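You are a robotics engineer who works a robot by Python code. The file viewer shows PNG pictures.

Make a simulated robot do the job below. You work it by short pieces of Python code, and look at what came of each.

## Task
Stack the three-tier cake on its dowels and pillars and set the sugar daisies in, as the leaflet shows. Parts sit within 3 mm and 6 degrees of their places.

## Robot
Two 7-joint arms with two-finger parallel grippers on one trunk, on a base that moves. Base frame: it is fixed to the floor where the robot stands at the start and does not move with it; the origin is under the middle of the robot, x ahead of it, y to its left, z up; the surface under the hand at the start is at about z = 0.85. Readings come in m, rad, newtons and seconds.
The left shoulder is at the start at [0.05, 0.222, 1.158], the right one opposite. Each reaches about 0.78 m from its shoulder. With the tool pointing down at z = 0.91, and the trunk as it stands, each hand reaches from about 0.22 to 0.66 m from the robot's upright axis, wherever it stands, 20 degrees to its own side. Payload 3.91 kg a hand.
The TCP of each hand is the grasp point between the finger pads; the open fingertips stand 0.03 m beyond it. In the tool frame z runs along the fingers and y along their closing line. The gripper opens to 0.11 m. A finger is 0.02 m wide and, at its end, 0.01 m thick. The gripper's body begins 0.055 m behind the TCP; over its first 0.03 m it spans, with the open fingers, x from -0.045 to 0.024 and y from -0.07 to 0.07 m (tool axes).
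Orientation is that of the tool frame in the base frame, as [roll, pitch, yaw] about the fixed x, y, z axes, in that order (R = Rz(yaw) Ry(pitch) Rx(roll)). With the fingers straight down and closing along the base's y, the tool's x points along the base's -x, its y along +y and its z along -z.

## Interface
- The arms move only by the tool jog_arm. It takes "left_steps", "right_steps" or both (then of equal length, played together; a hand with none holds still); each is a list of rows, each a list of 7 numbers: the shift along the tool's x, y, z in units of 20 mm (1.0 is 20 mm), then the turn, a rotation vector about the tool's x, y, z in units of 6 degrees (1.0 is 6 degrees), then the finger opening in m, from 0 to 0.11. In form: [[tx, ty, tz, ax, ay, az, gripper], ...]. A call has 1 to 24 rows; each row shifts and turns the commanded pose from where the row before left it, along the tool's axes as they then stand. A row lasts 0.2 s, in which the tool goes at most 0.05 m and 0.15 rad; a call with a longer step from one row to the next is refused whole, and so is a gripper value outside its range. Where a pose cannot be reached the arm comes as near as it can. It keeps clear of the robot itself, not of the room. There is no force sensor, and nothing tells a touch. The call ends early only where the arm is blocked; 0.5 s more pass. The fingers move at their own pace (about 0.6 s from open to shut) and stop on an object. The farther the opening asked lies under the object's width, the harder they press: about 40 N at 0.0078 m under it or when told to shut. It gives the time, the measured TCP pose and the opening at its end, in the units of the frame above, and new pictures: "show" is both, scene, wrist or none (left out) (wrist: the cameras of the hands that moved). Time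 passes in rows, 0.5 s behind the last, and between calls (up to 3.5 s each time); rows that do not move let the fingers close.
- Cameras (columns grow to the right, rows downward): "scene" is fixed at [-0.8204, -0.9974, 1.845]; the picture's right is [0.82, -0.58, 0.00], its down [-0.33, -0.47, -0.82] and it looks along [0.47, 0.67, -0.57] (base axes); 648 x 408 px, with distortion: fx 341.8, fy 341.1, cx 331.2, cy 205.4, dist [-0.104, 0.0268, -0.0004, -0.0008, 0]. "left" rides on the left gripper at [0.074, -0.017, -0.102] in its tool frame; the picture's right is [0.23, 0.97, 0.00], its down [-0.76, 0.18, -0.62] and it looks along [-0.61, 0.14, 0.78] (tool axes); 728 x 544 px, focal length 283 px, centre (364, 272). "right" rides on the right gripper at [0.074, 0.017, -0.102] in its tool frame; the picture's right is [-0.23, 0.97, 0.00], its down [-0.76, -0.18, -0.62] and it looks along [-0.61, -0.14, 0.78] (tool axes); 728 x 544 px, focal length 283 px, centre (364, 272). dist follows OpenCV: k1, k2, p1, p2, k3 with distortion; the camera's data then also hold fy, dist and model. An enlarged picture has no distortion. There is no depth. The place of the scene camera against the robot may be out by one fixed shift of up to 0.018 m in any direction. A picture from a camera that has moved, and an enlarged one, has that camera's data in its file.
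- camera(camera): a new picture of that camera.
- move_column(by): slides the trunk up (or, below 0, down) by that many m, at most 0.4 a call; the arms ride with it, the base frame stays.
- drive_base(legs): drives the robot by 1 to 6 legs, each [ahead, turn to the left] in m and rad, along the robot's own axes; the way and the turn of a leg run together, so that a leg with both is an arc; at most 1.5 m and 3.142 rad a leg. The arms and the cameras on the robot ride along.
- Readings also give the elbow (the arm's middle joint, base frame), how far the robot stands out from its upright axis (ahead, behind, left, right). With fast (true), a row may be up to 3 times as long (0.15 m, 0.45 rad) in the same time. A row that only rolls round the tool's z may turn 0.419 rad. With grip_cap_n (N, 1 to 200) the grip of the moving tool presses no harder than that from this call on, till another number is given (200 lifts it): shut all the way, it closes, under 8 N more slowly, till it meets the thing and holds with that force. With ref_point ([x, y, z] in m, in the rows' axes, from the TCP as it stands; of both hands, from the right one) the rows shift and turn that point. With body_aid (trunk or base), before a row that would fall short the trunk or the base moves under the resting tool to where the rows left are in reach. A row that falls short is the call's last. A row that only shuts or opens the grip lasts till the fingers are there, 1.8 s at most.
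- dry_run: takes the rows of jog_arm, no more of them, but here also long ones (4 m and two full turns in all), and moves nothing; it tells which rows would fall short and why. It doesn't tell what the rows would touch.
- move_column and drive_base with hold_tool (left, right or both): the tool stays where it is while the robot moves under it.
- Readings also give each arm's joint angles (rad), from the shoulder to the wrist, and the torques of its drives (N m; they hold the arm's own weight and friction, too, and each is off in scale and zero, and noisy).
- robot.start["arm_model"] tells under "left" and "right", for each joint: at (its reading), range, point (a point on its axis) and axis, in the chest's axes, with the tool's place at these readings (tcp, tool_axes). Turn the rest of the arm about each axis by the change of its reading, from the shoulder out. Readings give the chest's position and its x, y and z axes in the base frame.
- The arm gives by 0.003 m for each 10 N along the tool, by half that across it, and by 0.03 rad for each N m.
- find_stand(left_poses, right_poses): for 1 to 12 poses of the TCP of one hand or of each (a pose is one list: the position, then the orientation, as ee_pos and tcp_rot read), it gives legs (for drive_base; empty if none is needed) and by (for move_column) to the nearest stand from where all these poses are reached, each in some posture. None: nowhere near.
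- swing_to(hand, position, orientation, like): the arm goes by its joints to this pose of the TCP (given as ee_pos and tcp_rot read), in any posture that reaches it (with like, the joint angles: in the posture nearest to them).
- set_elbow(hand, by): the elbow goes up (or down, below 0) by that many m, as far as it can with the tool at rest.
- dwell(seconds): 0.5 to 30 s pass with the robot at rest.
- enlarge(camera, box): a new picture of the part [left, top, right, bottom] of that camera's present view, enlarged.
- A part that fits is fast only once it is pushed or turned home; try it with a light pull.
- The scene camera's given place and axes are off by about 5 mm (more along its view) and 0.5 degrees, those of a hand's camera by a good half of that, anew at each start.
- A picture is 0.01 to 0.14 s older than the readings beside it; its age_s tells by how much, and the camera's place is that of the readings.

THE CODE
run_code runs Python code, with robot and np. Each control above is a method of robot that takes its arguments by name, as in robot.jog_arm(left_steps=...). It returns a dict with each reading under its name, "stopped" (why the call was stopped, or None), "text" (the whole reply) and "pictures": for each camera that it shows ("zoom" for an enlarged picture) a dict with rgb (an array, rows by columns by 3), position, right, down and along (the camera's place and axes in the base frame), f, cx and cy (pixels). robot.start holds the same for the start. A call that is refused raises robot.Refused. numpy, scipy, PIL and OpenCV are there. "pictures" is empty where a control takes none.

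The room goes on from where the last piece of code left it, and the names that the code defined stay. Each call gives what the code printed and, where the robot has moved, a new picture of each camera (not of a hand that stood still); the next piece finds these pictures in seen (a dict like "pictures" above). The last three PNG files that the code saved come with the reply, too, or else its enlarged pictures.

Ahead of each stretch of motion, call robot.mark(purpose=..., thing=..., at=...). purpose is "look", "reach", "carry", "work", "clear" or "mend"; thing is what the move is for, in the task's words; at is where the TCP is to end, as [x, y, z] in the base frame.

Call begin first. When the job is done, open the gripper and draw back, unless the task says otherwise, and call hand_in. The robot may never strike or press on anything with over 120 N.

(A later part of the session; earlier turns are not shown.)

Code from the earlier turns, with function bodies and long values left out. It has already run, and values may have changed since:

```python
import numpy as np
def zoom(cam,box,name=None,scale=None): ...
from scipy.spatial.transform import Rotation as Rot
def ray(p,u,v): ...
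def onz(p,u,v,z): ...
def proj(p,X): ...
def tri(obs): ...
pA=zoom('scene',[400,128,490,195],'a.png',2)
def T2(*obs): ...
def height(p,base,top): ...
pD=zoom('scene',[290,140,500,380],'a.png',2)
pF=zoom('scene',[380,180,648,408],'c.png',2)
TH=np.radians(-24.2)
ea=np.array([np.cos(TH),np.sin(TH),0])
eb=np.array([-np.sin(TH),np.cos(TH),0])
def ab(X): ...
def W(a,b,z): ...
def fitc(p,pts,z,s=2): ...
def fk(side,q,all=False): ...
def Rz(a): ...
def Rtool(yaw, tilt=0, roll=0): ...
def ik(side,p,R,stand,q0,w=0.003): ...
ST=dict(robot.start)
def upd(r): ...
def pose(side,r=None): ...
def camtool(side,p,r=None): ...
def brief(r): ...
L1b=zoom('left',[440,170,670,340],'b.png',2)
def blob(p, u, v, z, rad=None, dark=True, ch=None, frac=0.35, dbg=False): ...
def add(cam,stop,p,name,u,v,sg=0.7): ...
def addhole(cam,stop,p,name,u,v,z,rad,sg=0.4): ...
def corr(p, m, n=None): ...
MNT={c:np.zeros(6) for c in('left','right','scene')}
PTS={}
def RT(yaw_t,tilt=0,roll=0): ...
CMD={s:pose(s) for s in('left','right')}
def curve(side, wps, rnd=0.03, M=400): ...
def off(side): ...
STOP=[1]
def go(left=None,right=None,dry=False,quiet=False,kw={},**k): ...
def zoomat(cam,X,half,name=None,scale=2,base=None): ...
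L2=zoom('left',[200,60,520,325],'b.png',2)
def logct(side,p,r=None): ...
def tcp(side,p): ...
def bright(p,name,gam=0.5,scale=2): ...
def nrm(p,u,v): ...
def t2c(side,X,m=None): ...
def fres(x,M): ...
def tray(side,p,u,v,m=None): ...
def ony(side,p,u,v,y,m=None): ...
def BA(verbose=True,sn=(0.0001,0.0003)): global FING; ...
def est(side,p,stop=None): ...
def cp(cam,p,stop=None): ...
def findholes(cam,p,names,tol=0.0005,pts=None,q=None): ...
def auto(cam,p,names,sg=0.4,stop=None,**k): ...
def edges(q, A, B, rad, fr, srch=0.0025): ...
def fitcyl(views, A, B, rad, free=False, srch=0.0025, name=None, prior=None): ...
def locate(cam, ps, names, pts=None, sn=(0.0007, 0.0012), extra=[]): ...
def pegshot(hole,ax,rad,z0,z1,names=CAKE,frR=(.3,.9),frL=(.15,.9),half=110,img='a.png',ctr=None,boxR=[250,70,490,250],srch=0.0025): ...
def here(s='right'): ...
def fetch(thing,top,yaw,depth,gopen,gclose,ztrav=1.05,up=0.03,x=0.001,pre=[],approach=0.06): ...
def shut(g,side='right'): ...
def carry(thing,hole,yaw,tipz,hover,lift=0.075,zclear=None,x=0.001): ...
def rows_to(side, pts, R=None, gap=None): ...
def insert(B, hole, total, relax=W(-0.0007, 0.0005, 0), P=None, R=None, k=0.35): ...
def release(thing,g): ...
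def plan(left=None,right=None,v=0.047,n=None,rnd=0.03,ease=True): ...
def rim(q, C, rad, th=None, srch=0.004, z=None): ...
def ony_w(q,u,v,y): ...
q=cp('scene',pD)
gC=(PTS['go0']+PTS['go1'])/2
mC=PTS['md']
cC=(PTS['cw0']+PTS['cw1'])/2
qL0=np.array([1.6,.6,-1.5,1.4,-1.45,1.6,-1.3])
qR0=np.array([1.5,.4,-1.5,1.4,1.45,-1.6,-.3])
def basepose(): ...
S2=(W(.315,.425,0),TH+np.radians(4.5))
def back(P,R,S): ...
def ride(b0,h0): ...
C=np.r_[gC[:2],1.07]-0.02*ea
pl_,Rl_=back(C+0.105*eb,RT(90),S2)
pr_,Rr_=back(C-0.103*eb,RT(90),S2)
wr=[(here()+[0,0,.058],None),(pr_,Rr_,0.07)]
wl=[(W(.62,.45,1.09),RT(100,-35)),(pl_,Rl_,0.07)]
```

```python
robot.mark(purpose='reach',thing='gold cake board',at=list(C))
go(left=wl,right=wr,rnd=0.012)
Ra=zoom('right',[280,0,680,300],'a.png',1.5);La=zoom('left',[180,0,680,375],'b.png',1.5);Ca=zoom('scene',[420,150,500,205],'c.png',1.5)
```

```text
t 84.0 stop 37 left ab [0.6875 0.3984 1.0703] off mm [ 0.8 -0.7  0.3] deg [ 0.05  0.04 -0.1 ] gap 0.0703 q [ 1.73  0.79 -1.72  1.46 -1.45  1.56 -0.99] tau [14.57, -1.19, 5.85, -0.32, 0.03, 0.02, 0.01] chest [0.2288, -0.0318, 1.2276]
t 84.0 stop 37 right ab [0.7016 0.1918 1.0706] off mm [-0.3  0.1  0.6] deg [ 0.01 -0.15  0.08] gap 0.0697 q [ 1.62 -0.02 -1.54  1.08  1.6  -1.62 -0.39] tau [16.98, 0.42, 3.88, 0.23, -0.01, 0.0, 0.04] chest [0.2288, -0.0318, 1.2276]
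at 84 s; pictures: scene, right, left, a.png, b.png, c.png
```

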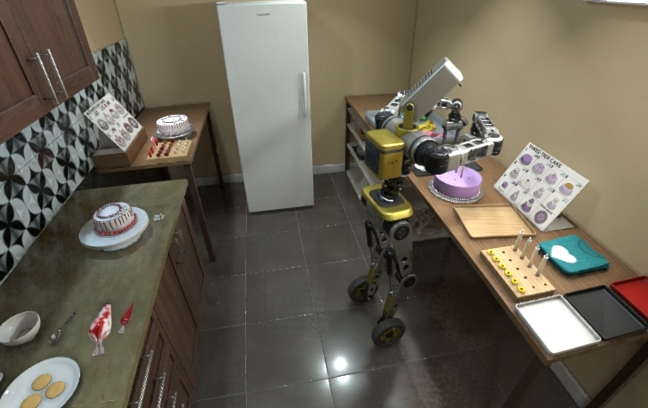

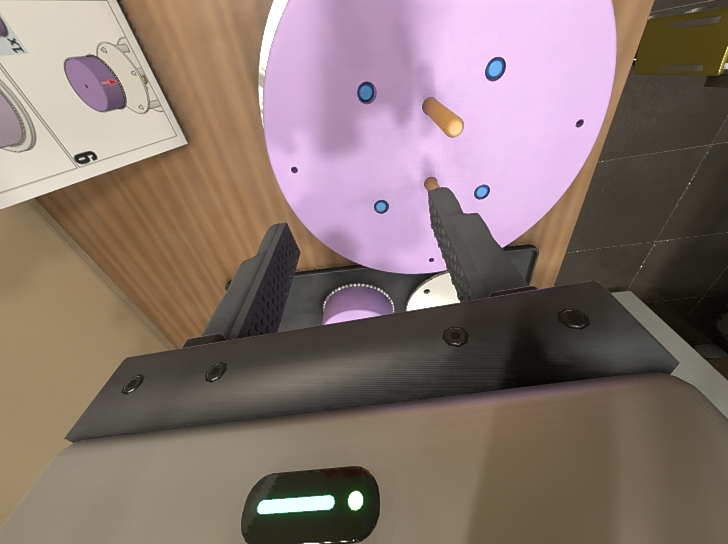

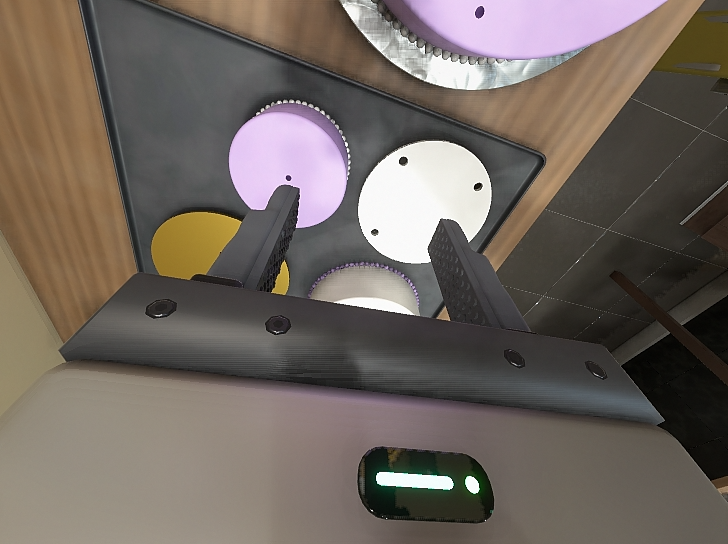

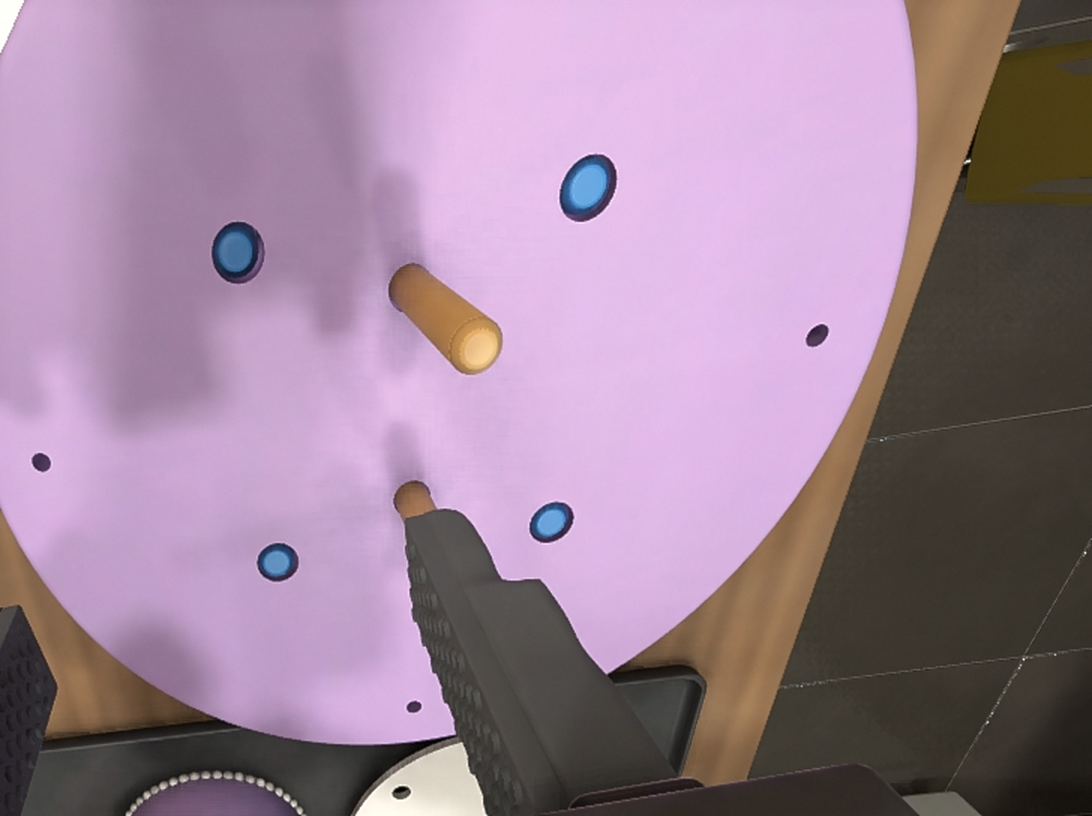

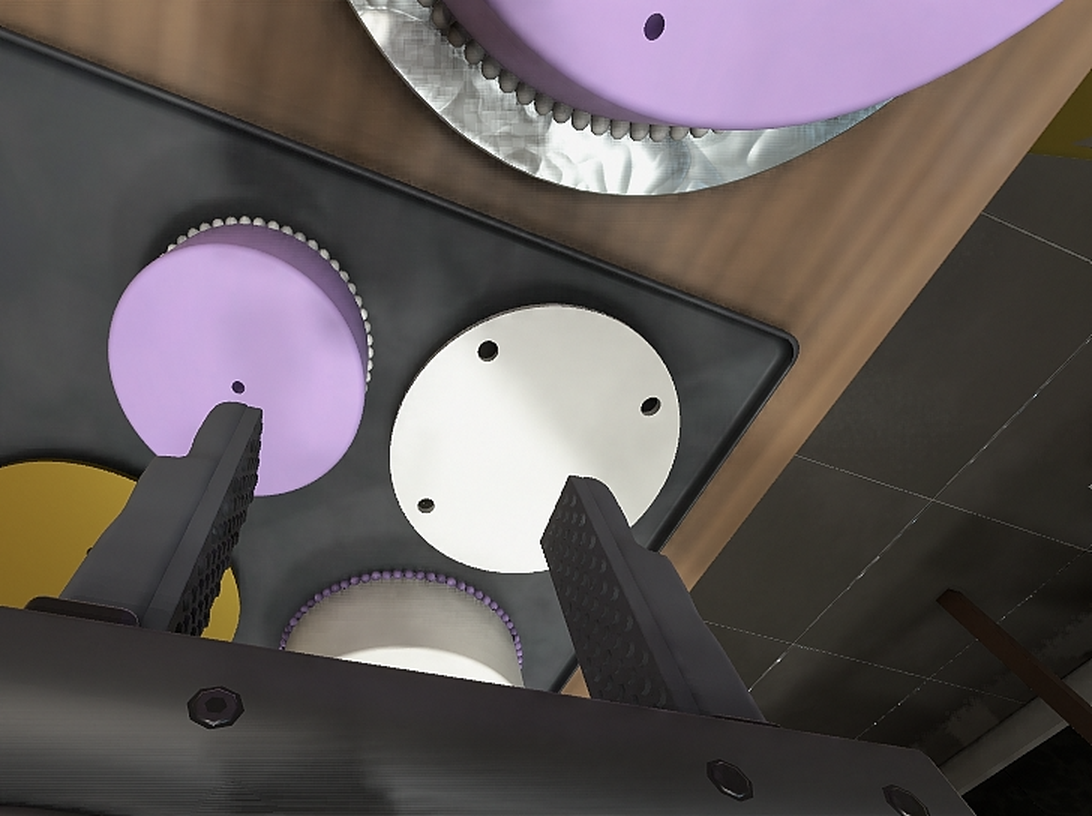

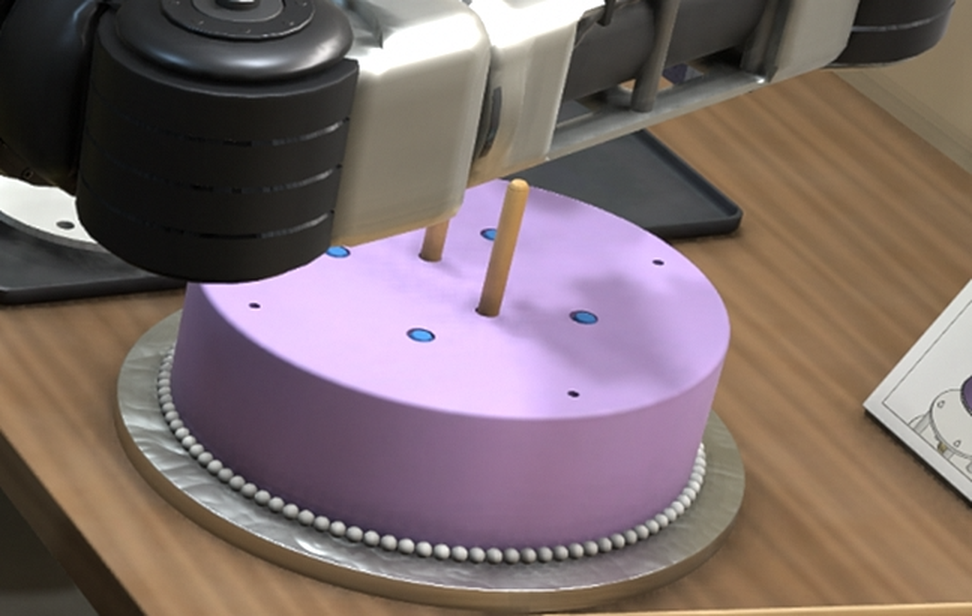

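```python
auto('right',Ra,['cb0','cb1','cb2','cb3','cd0','cd1','cd2']);auto('left',La,['cd1','pl0','pl2','pl3','td'])
print('dowel0 top',ab(tri([(cp('right',Ra),477/1.5,346/1.5),(cp('scene',Ca),519/1.5,183/1.5)])[0]))
b0,h0=basepose();a_,b_,_=ab(b0);ht=h0-TH;he=np.radians(4.5)
rho=(.315-a_)/(1-np.sin(he));d=.425-b_-rho*np.cos(he)
legs=[[0,float(np.pi/2-ht)],[float(d),0],[float(rho*(np.pi/2-he)),float(he-np.pi/2)]];print(legs)
r=upd(robot.drive_base(legs=legs));ride(b0,h0);STOP[0]+=1;brief(r);print(r['text'][:300])
print(ab(basepose()[0]),np.degrees(basepose()[1]-TH),off('left'),off('right'))
```

```text
right ['cb0', 'cb1', 'cb2', 'cb3', 'cd0', 'cd1', 'cd2']
left ['cd1', 'pl0', 'pl2', 'pl3', 'td']
dowel0 top [0.6472 0.1607 1.0125]
[[0, 1.418426647812269], [0.2599029060822996, 0], [0.14728258873036956, -1.4922565104551517]]
t 93.1 stopped None base [0.4644, 0.2616, -0.401] chest [0.4637, 0.2594, 1.2274]
left ab [0.8193 0.7008 1.0698] xyz [1.0346 0.3034 1.0698] rpy [ 180.    -0.1 -117.2] gap 0.0703 q [ 1.73  0.79 -1.71  1.46 -1.46  1.56 -0.99]
right ab [0.8096 0.4936 1.0711] xyz [0.9408 0.1183 1.0711] rpy [-179.9   -0.1 -117.1] gap 0.0697 q [ 1.62 -0.02 -1.53  1.08  1.6  -1.62 -0.39]
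t: 93.1
left_ee_pos: [1.0346, 0.3034, 1.0698]
left_tcp_rot: [3.141, -0.001, -2.045]
left_finger_gap: 0.0703
left_joint angles: [1.733, 0.794, -1.714, 1.463, -1.456, 1.555, -0.99]
left_joint torques: [14.08, -0.89, 6.1, -0.07, -0.01, -0.09, 0.05]
left_elbow: [0.8743, 0.5409, 1.2612]
right_ee_pos: [0.
[0.3164 0.429  0.    ] 1.2243924152539862 (array([ 0.8899,  2.6928, -0.2   ]), array([-0.0554,  0.037 ,  0.3057])) (array([3.0947, 3.0688, 1.1   ]), array([-0.0621, -0.0881,  0.4204]))
at 93 s; pictures: scene, right, left
```

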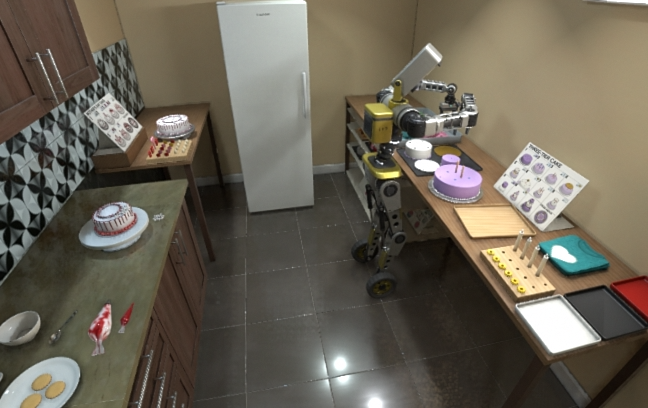

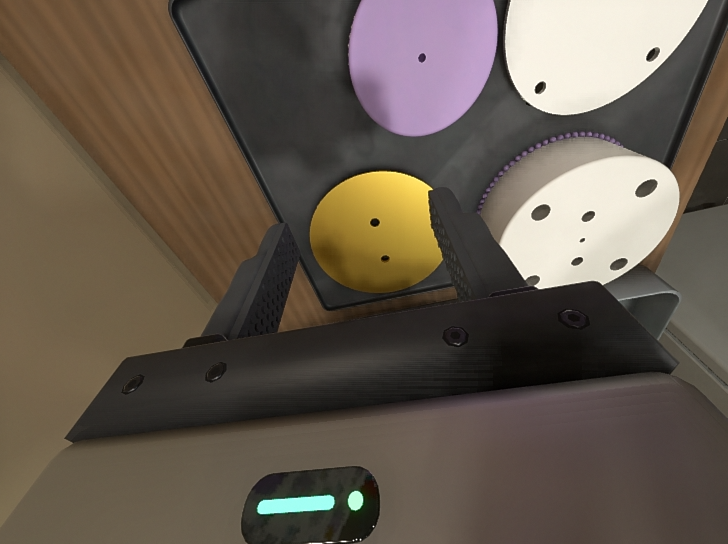

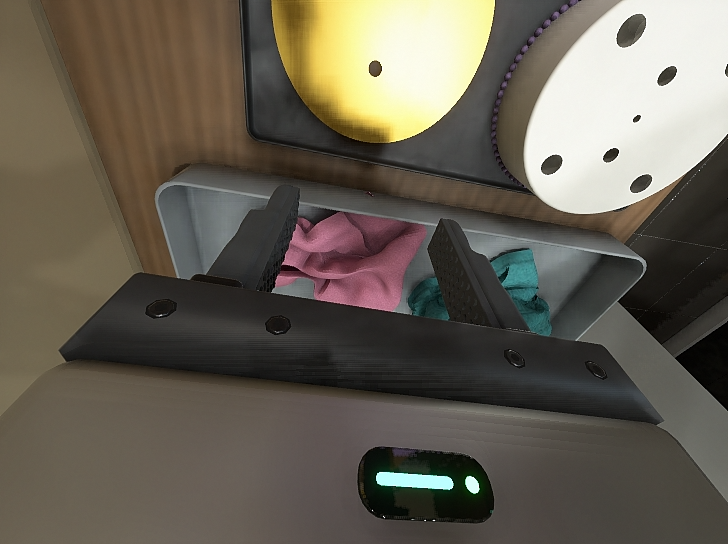

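```python
Rb=zoom('right',[300,20,700,320],'a.png',1.5);Lb=zoom('left',[240,0,700,345],'b.png',1.5);Cb=zoom('scene',[402,132,488,200],'c.png',2)
MID=['mp0','mp1','mp2','mp3','mw0','mw1','md'];PL=['pl0','pl1','pl2','pl3']
auto('right',Rb,MID+PL+['go0','go1','td']);auto('left',Lb,MID+['go0','go1'])
Cb1=zoom('scene',[402,135,468,178]);Cb2=zoom('scene',[428,158,488,198])
auto('scene',Cb1,MID+PL+['td'],sg=.6);auto('scene',Cb2,['cb0','cb1','cb2','cb3','cd0','cd1','cd2','cd3'],sg=.6)
BA(['go','md','mw','td','cw','pl'],sn=(0.0005,0.001))
for s,p in(('left',Lb),('right',Rb)):
    P,R=est(s,p);print(s,ab(P),ab(pose(s)[0]),np.degrees(ab(Rot.from_matrix(R@RT(90).T).as_rotvec())),np.degrees(ab(Rot.from_matrix(pose(s)[1]@RT(90).T).as_rotvec())))
gC=(PTS['go0']+PTS['go1'])/2
for s,p in(('left',Lb),('right',Rb)):
    c,r_,e=rim(cp(s,p),gC,.088);print(s,ab(c),r_,e)
```

```text
right ['mp0', 'mp1', 'mp2', 'mp3', 'mw0', 'mw1', 'pl1', 'pl2', 'go0', 'go1', 'td']
left ['mp1', 'mp2', 'mp3', 'mw0', 'mw1', 'md', 'go1']
scene ['mp0', 'mp1', 'mp2', 'mp3', 'mw0', 'mw1', 'md', 'pl0', 'pl1', 'pl2', 'td']
scene ['cb0', 'cb1', 'cb3', 'cd0', 'cd1', 'cd2', 'cd3']
rms 0.3 cost 78.8 bad [] finger [10.6818 -8.7902 28.2853  0.7004] [0.3468 0.3897 0.6913 0.1763]
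left [-3.1  3.6  4.   0.7  4.1  6.3] +- [0.2 0.4 0.5 1.  1.  0.7]
right [ 2.   1.3  4.3 -4.5  1.9  6.6] +- [0.2 0.4 0.5 1.  0.8 0.7]
scene [-1.1  5.4 15.2  9.6  2.7  6.2] +- [1.8 1.5 1.3 0.7 0.9 0.9]
cw0 ab [0.6468 0.162  0.9425] +- [0.3 0.2 0.6]
cw1 ab [0.647  0.2181 0.9425] +- [0.3 0.2 0.6]
go0 ab [0.8198 0.5885 0.8691] +- [0.5 0.5 0.8]
go1 ab [0.8206 0.6445 0.8691] +- [0.5 0.5 0.8]
md ab [0.6153 0.6378 0.9248] +- [0.4 0.4 0.7]
mw0 ab [0.6149 0.6097 0.9248] +- [0.4 0.4 0.7]
mw1 ab [0.6157 0.6658 0.9248] +- [0.4 0.5 0.7]
pl0 ab [0.5524 0.411  0.8696] +- [0.3 0.3 0.6]
pl1 ab [0.5537 0.5002 0.8696] +- [0.3 0.4 0.6]
pl2 ab [0.6428 0.4988 0.8696] +- [0.3 0.3 0.6]
pl3 ab [0.6415 0.4097 0.8696] +- [0.3 0.3 0.6]
td ab [0.7473 0.4447 0.9098] +- [0.4 0.3 0.7]
left [0.8196 0.7011 1.0699] [0.8193 0.7008 1.0698] [-0.0333 -0.0191 -2.9965] [-0.0564  0.0354 -2.9699]
right [0.809  0.4938 1.0699] [0.8096 0.4936 1.0711] [ 0.0242 -0.0576 -2.8597] [-0.0596 -0.0898 -2.8552]
left [0.8201 0.6166 0.8691] 0.08800912688092061 7.467424459008803e-05
right [0.8202 0.6164 0.8691] 0.08808259829264406 7.530494945528349e-05
at 93 s; pictures: a.png, b.png, c.png
```

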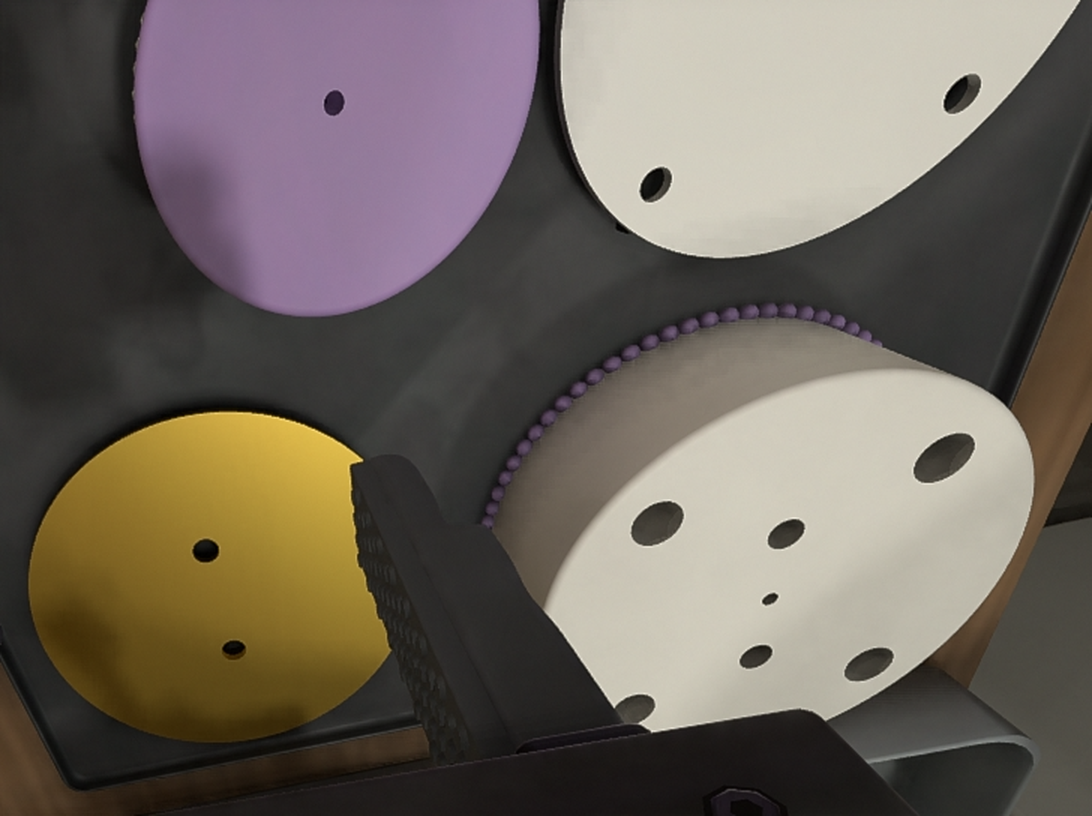

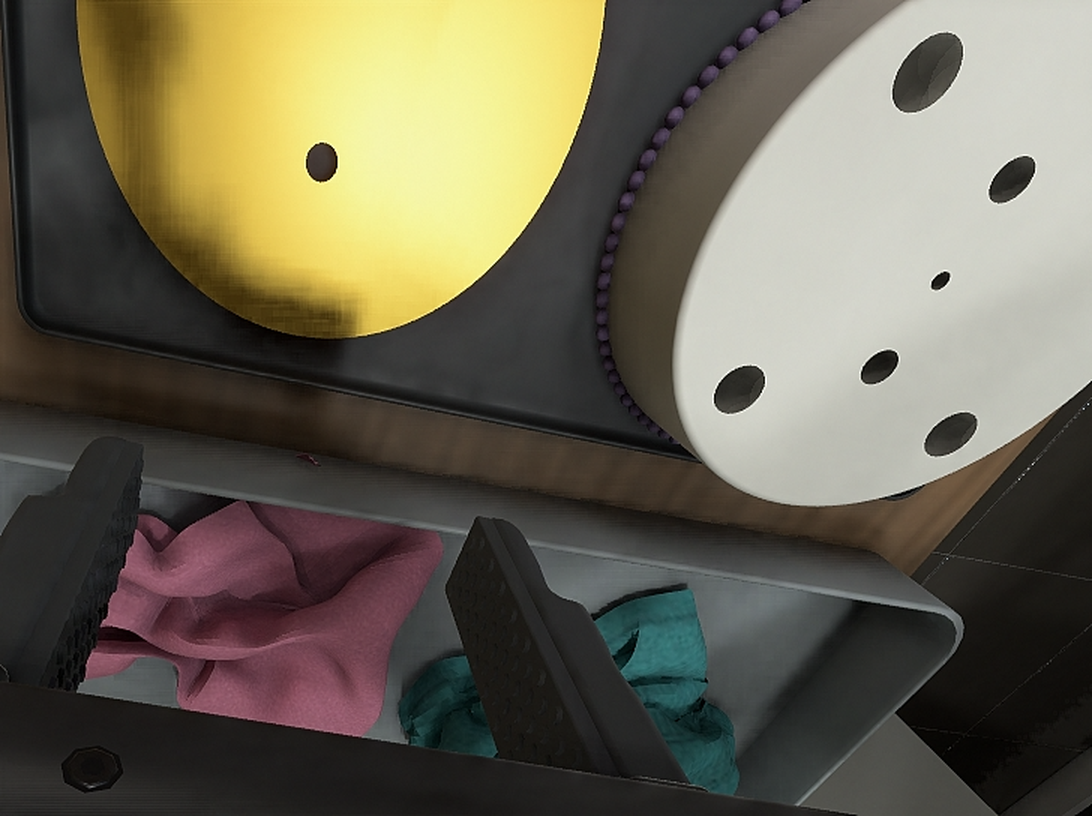

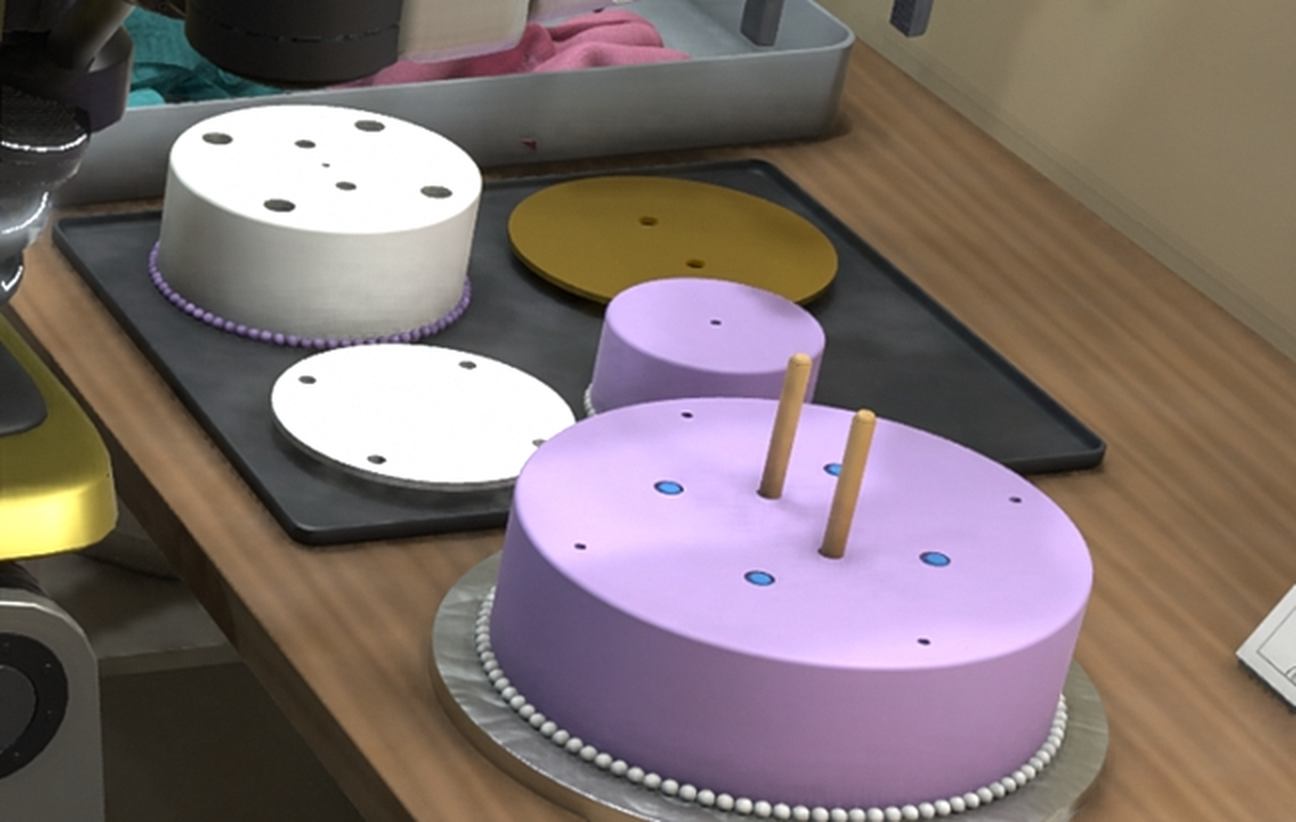

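```python
for s,p in(('left',Lb),('right',Rb)): CMD[s]=est(s,p)
q=cp('scene',Cb);print('dowel tops',ab(onz(q,865/2,413/2,1.0125)),ab(onz(q,800/2,357/2,1.0125)))
def grip2(C,Rad,ztip,sq,g=0.07,phi=0):
    # TCP poses of both hands; sq>0 squeezes each by that much
    e=Rz(np.radians(phi))@eb;d=np.sqrt(Rad**2-(g/2+.0005)**2);c=np.r_[C[:2],ztip+0.029];R=RT(90+phi)
    return (c+e*(d+.0105-sq),R,g),(c-e*(d+.009-sq),R,g)
l0,r0=grip2(gC,.088,.90,-.007);l1,r1=grip2(gC,.088,.8615,-.006);l2,r2=grip2(gC,.088,.8615,.0035)
l3,r3=grip2(gC,.088,.96,.0035);l4,r4=grip2(cC,.088,1.03,.0035);l5,r5=grip2(cC,.088,.944,.0035)
out,_=plan(left=[l0,l1,l2,l3,l4,l5],right=[r0,r1,r2,r3,r4,r5],n=24,rnd=0,ease=False)
print(robot.dry_run(**out)['text'])
lp,rp=grip2(gC,.076,.96,.0035)
out,_=plan(left=[lp],right=[rp],n=4);print('plate spacing:',robot.dry_run(**out)['text'])
```

```text
dowel tops [0.6469 0.1619 1.0125] [0.6463 0.2173 1.0125]
every row is in reach
plate spacing: every row is in reach
at 93 s; pictures: scene
```

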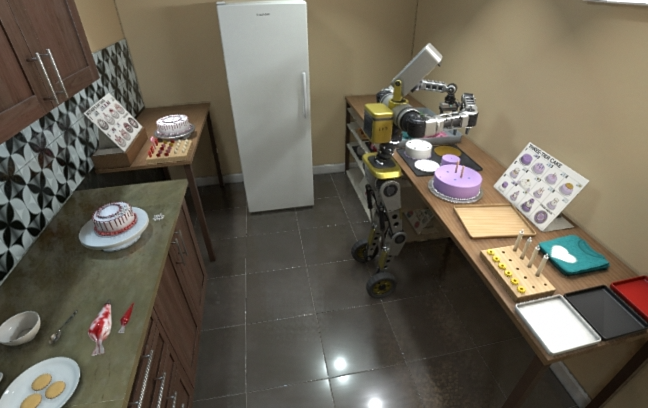

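```python
l0,r0=grip2(gC,.088,.94,-.006)
robot.mark(purpose='reach',thing='gold cake board',at=list(r1[0]))
go(left=[l0,l1],right=[r0,r1],n=9,rnd=0.02)
Rc_=zoom('right',[170,10,610,340],'a.png',1.5);Lc_=zoom('left',[130,0,600,350],'b.png',1.5);Cc_=zoom('scene',[425,135,475,167],'c.png',2)
for s,p in(('left',Lc_),('right',Rc_)):
    P,R=tcp(s,p);c,r_,e=rim(corr(p,MNT[s]),gC,.088);print(s,'off',ab(P-CMD[s][0])*1000,'disc',ab(c),r_,e,'in tool',R.T@(c-P)*1000)
```

```text
t 95.3 stop 39 left ab [0.8226 0.7126 0.8928] off mm [ 2.4 -0.9  2.3] deg [ 0.06 -0.32  0.24] gap 0.0698 q [ 1.41  0.74 -1.82  1.32 -1.6   1.2  -0.99] tau [12.17, 0.36, 4.43, 0.28, -0.03, -0.33, 0.02] chest [0.4635, 0.2566, 1.2287]
t 95.3 stop 39 right ab [0.8215 0.5183 0.8899] off mm [ 1.3 -2.7 -0.6] deg [-0.06  0.32 -0.22] gap 0.0697 q [ 1.3  -0.24 -1.7   0.65  1.46 -1.33 -0.61] tau [17.75, -2.09, 2.68, 1.3, -0.06, 0.0, 0.04] chest [0.4635, 0.2566, 1.2287]
left off [2.2312 0.0629 1.0607] disc [0.8214 0.6167 0.8691] 0.08738511190020821 3.371039160698225e-05 in tool [96.9215  1.4129 22.4555]
right off [ 1.5051 -0.8955 -0.2644] disc [0.8206 0.6151 0.8691] 0.08755138449563493 0.00029325721891172024 in tool [-95.1072   1.3459  20.9144]
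at 95 s; pictures: scene, right, left, a.png, b.png, c.png
```

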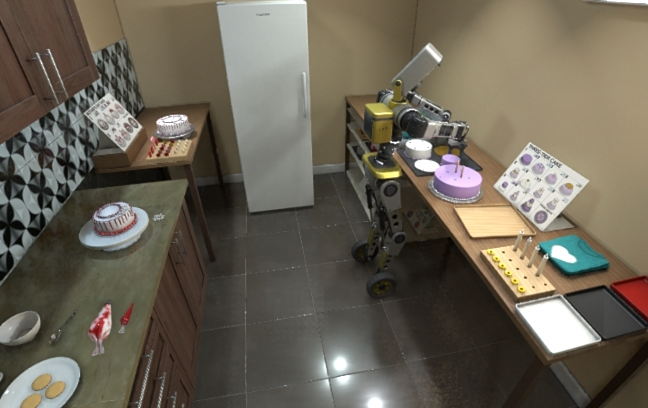

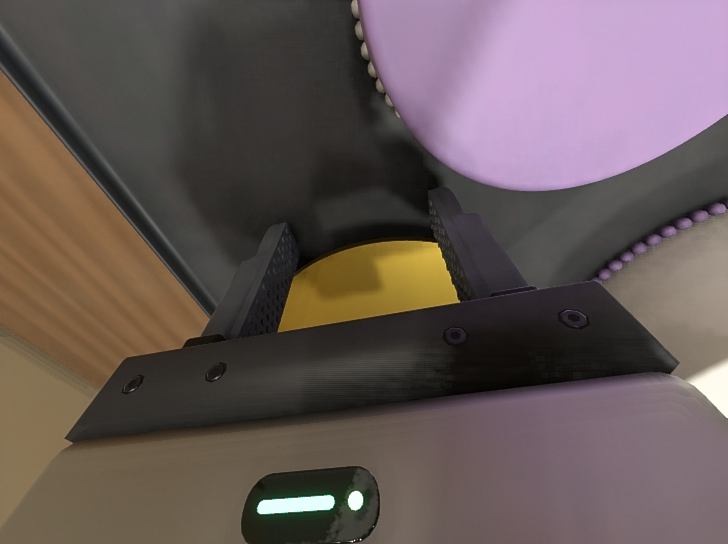

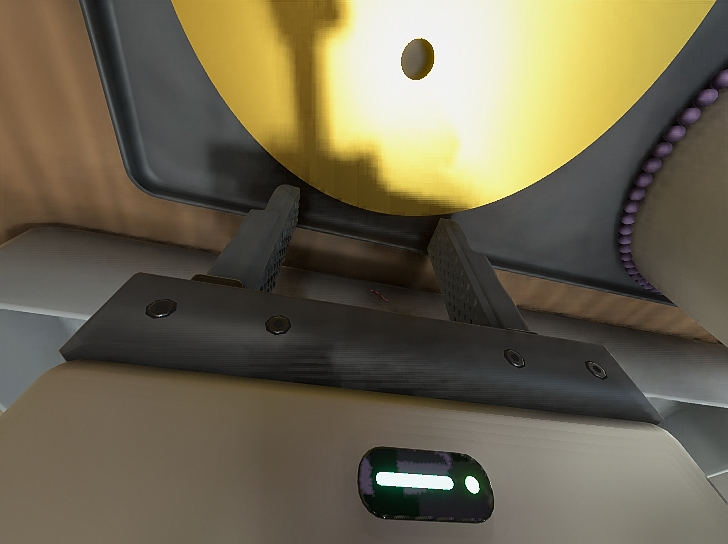

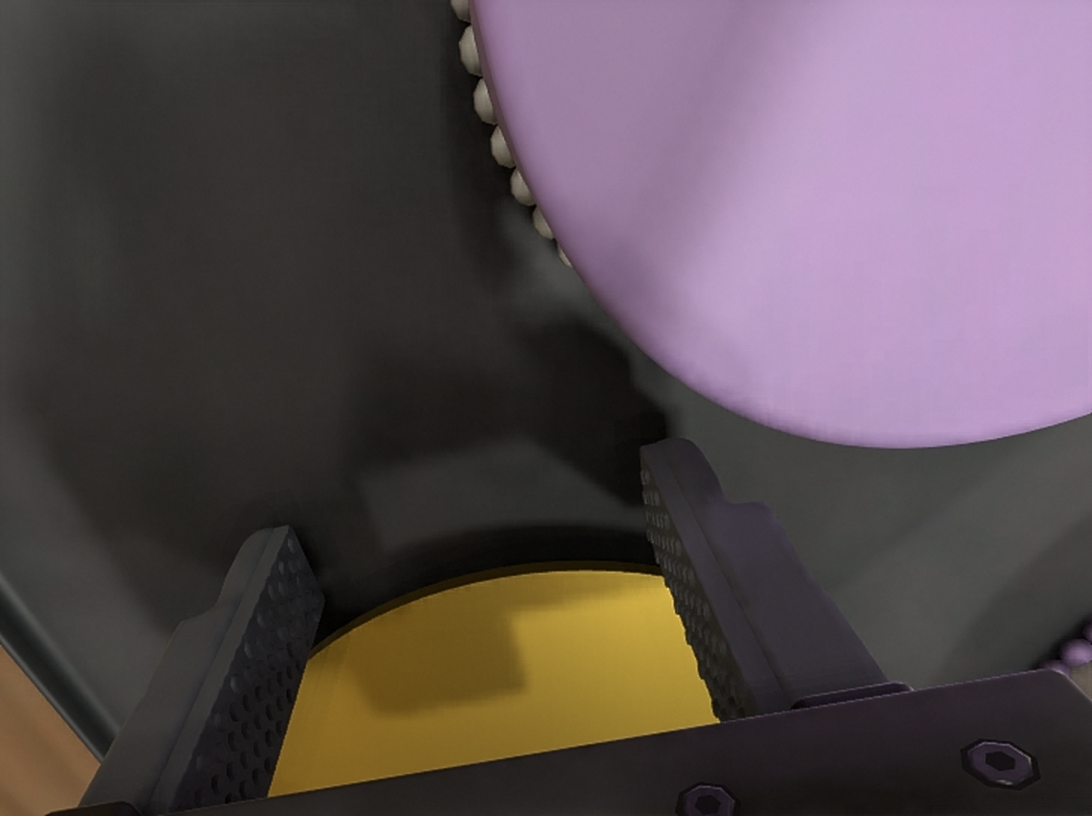

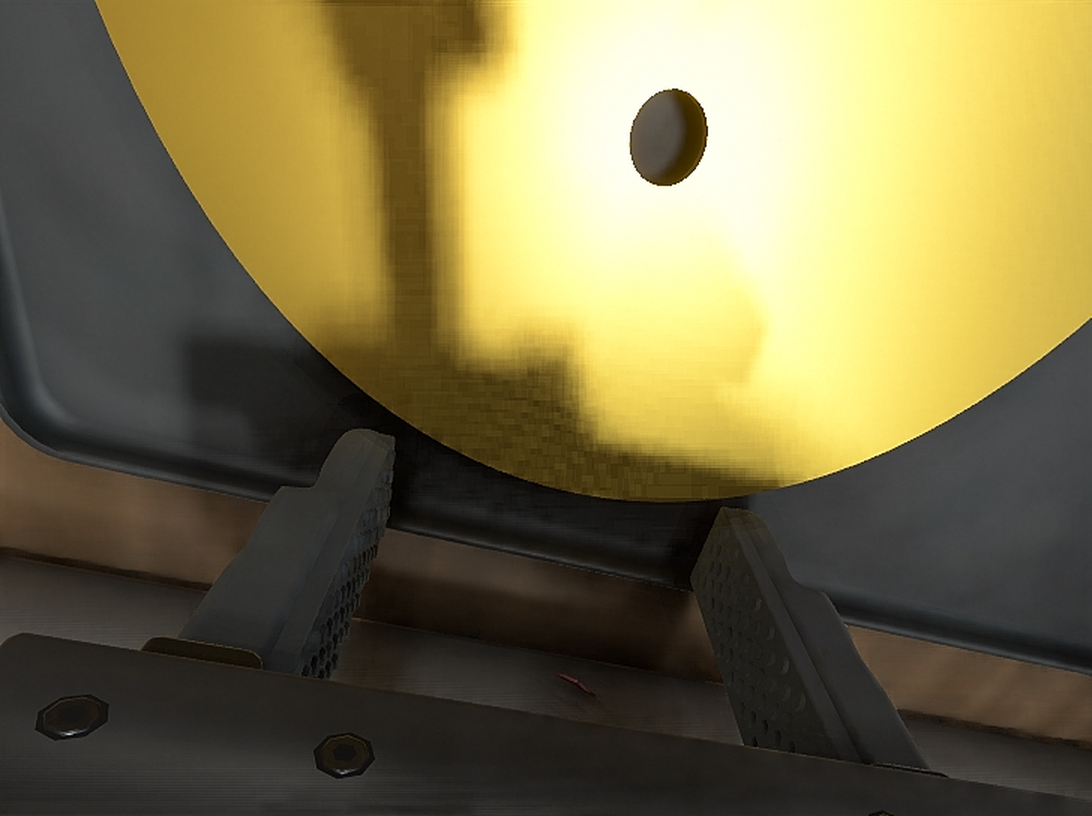

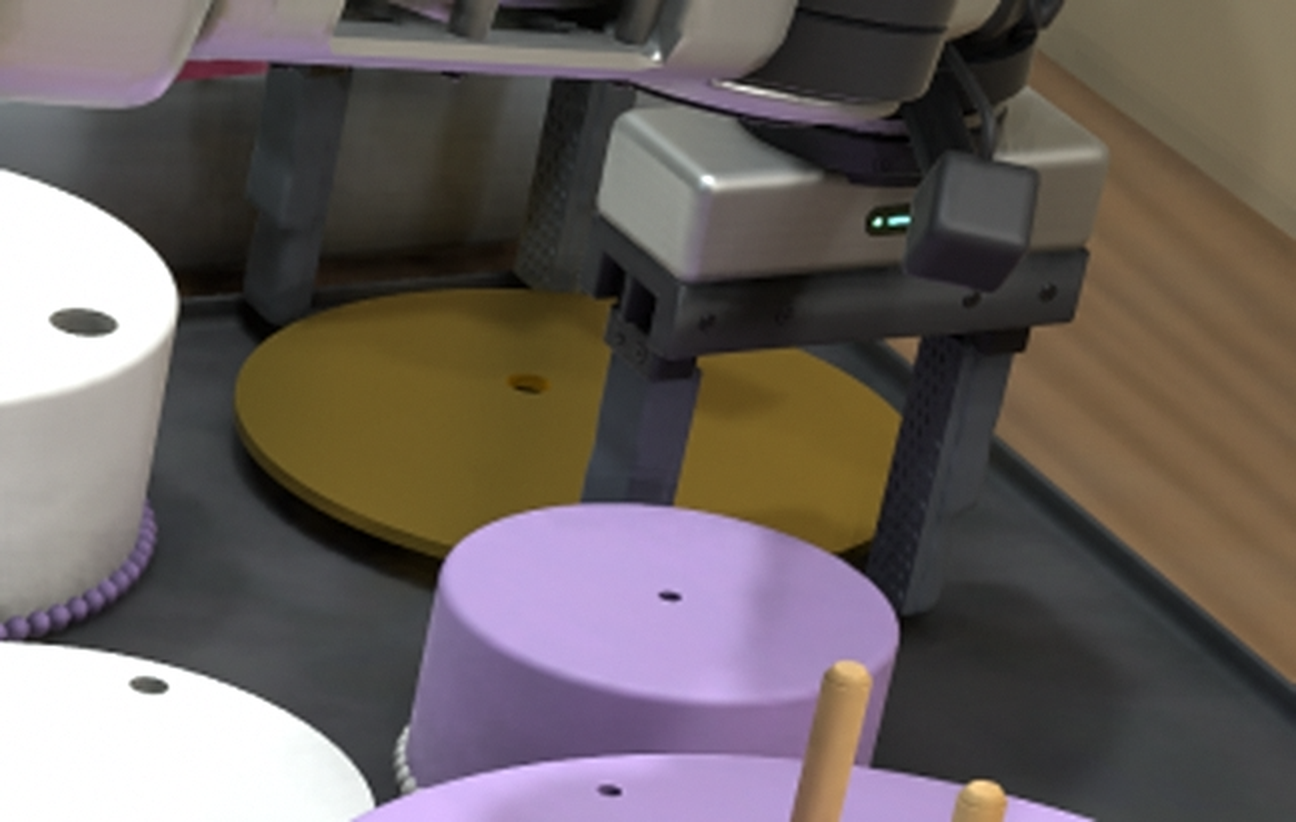

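```python
def both(dl,dr,**k): return go(left=[(here('left')+d,None) for d in dl],right=[(here('right')+d,None) for d in dr],**k)
robot.mark(purpose='work',thing='gold cake board',at=list(r2[0]))
both([W(-.0014,-.003,-.0028),W(-.0014,-.0095,-.0028)],[W(-.0012,.003,-.0008),W(-.0012,.0095,-.0008)],n=4,rnd=0,ease=False)
Rc_=zoom('right',[170,110,570,410],'a.png',1);Lc_=zoom('left',[130,0,600,350],'b.png',1)
for s,p in(('left',Lc_),('right',Rc_)):
    P,R=tcp(s,p);c,r_,e=rim(corr(p,MNT[s]),gC,.088);print(s,'off',ab(P-CMD[s][0])*1000,'disc',ab(c),r_,e,'in tool',R.T@(c-P)*1000)
```

```text
t 96.5 stop 40 left ab [0.8211 0.7063 0.8875] off mm [ 2.4  2.2 -0.2] deg [0.34 0.04 0.53] gap 0.0704 q [ 1.4   0.72 -1.82  1.33 -1.62  1.2  -0.96] tau [12.76, -3.66, 5.97, 2.86, 1.09, -0.64, -0.03] chest [0.464, 0.2566, 1.2286]
t 96.5 stop 40 right ab [0.8209 0.526  0.8896] off mm [ 1.9 -4.4 -0.1] deg [-0.57  0.32 -0.22] gap 0.0698 q [ 1.3  -0.28 -1.7   0.59  1.46 -1.34 -0.63] tau [16.98, -6.12, 3.46, 1.89, 0.7, 1.58, 0.11] chest [0.464, 0.2566, 1.2286]
left off [ 0.1569  4.2283 -1.1583] disc [0.8197 0.6177 0.8691] 0.08704501866555774 2.9975671767261403e-05 in tool [90.6666 -0.053  16.8128]
right off [ 1.1199 -4.1233 -0.8869] disc [0.8203 0.6153 0.8691] 0.08811963096603176 0.0009602916080335908 in tool [-89.1581  -0.0855  18.7785]
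at 97 s; pictures: scene, right, left, a.png, b.png
```

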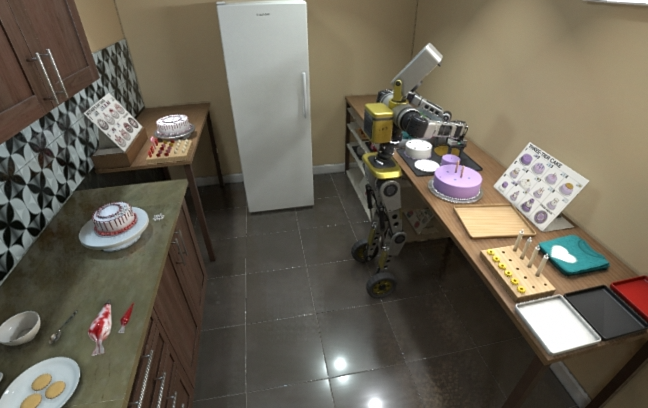

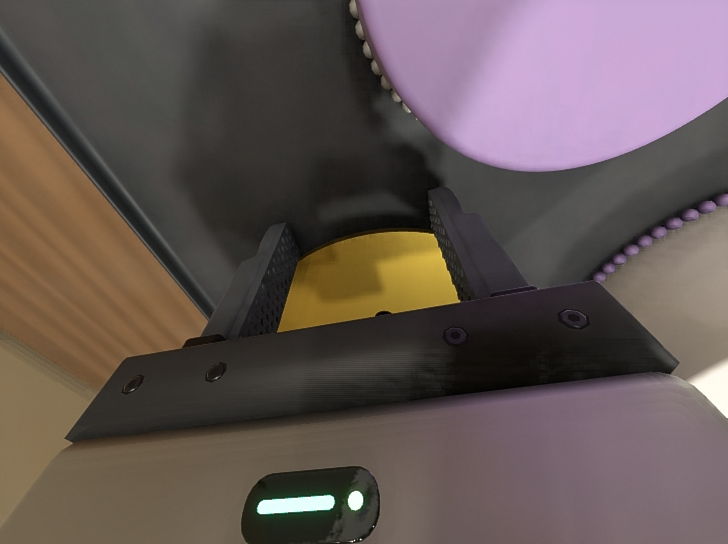

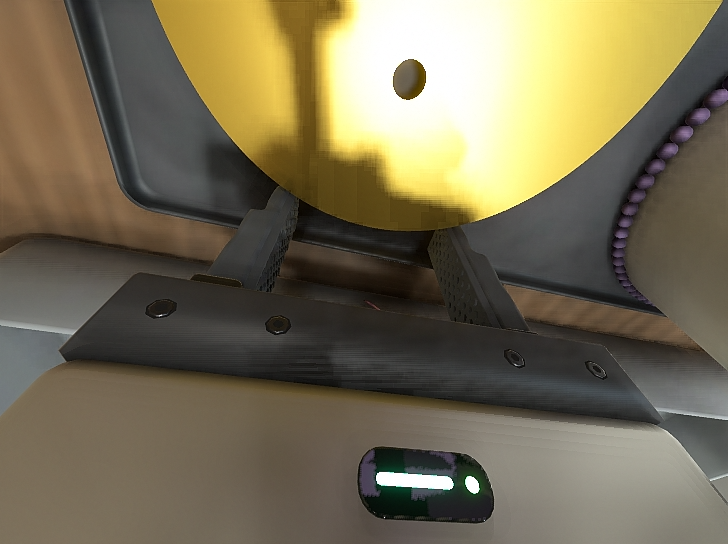

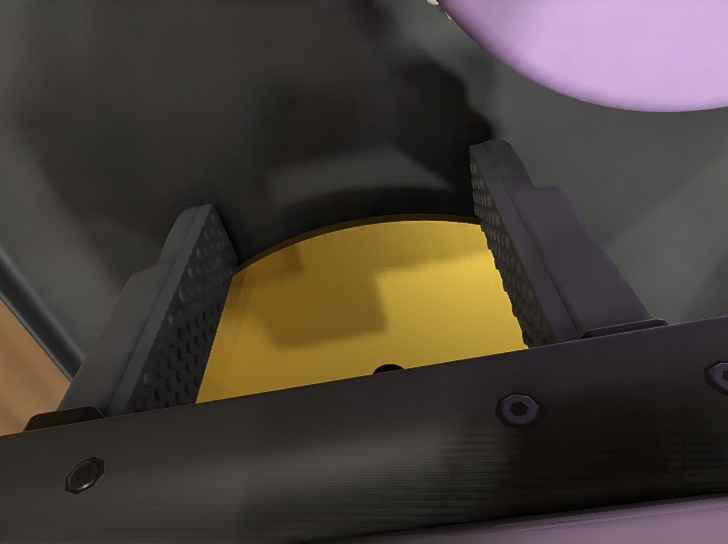

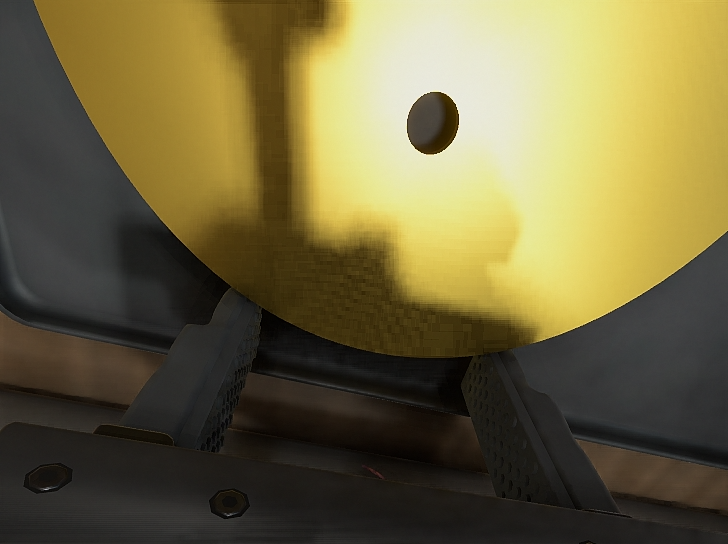

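```python
robot.mark(purpose='carry',thing='gold cake board',at=list(r4[0]))
both([W(0,-.0008,.02)],[W(0,.0008,.02)],n=3)
Rd=zoom('right',[170,110,570,410],'a.png',1);Ld=zoom('left',[130,0,600,350],'b.png',1);Cd=zoom('scene',[425,130,475,162],'c.png',1.5)
def discpose(p,C0,Rad,hole0,hr,side='left'):
    # disc centre and hole from one hand picture; height from the known radius
    q=cp(side,p);z=C0[2];C=C0.copy()
    for i in range(3):
        C,r_,e=rim(q,C,Rad);o=q['position'];C=o+(C-o)*Rad/r_
    out=[]
    for h in hole0:
        c,rr,ee=blob(q,*proj(q,np.r_[h[:2],C[2]]),C[2],hr);out.append(onz(q,*c,C[2]))
    return C,out,e
C_,H_,e=discpose(Ld,gC+[0,0,.02],.088,[PTS['go1']],.0058)
P,R=tcp('left',Ld);print(ab(C_),ab(H_[0]-C_)*1000,e,'in left tool',R.T@(C_-P)*1000)
gL=(R.T@(C_-P),R.T@(H_[0]-P))
```

```text
t 97.5 stop 41 left ab [0.8202 0.7061 0.9059] off mm [ 1.4  2.9 -1.8] deg [0.74 0.04 0.53] gap 0.0705 q [ 1.44  0.74 -1.81  1.36 -1.61  1.23 -0.95] tau [14.24, -3.31, 6.85, 2.77, 1.4, -0.58, -0.16] chest [0.4647, 0.2583, 1.2291]
t 97.5 stop 41 right ab [0.8196 0.5259 0.9084] off mm [ 0.7 -5.4 -1.3] deg [-0.46  0.15 -0.05] gap 0.0703 q [ 1.33 -0.25 -1.68  0.67  1.46 -1.37 -0.59] tau [18.17, -5.31, 4.32, 2.41, 0.71, 2.31, 0.19] chest [0.4647, 0.2583, 1.2291]
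[0.8192 0.6171 0.888 ] [ 0.4733 27.682   0.    ] 4.645497721920966e-05 in left tool [90.7022  0.136  17.9092]
at 98 s; pictures: scene, right, left, a.png, b.png, c.png
```

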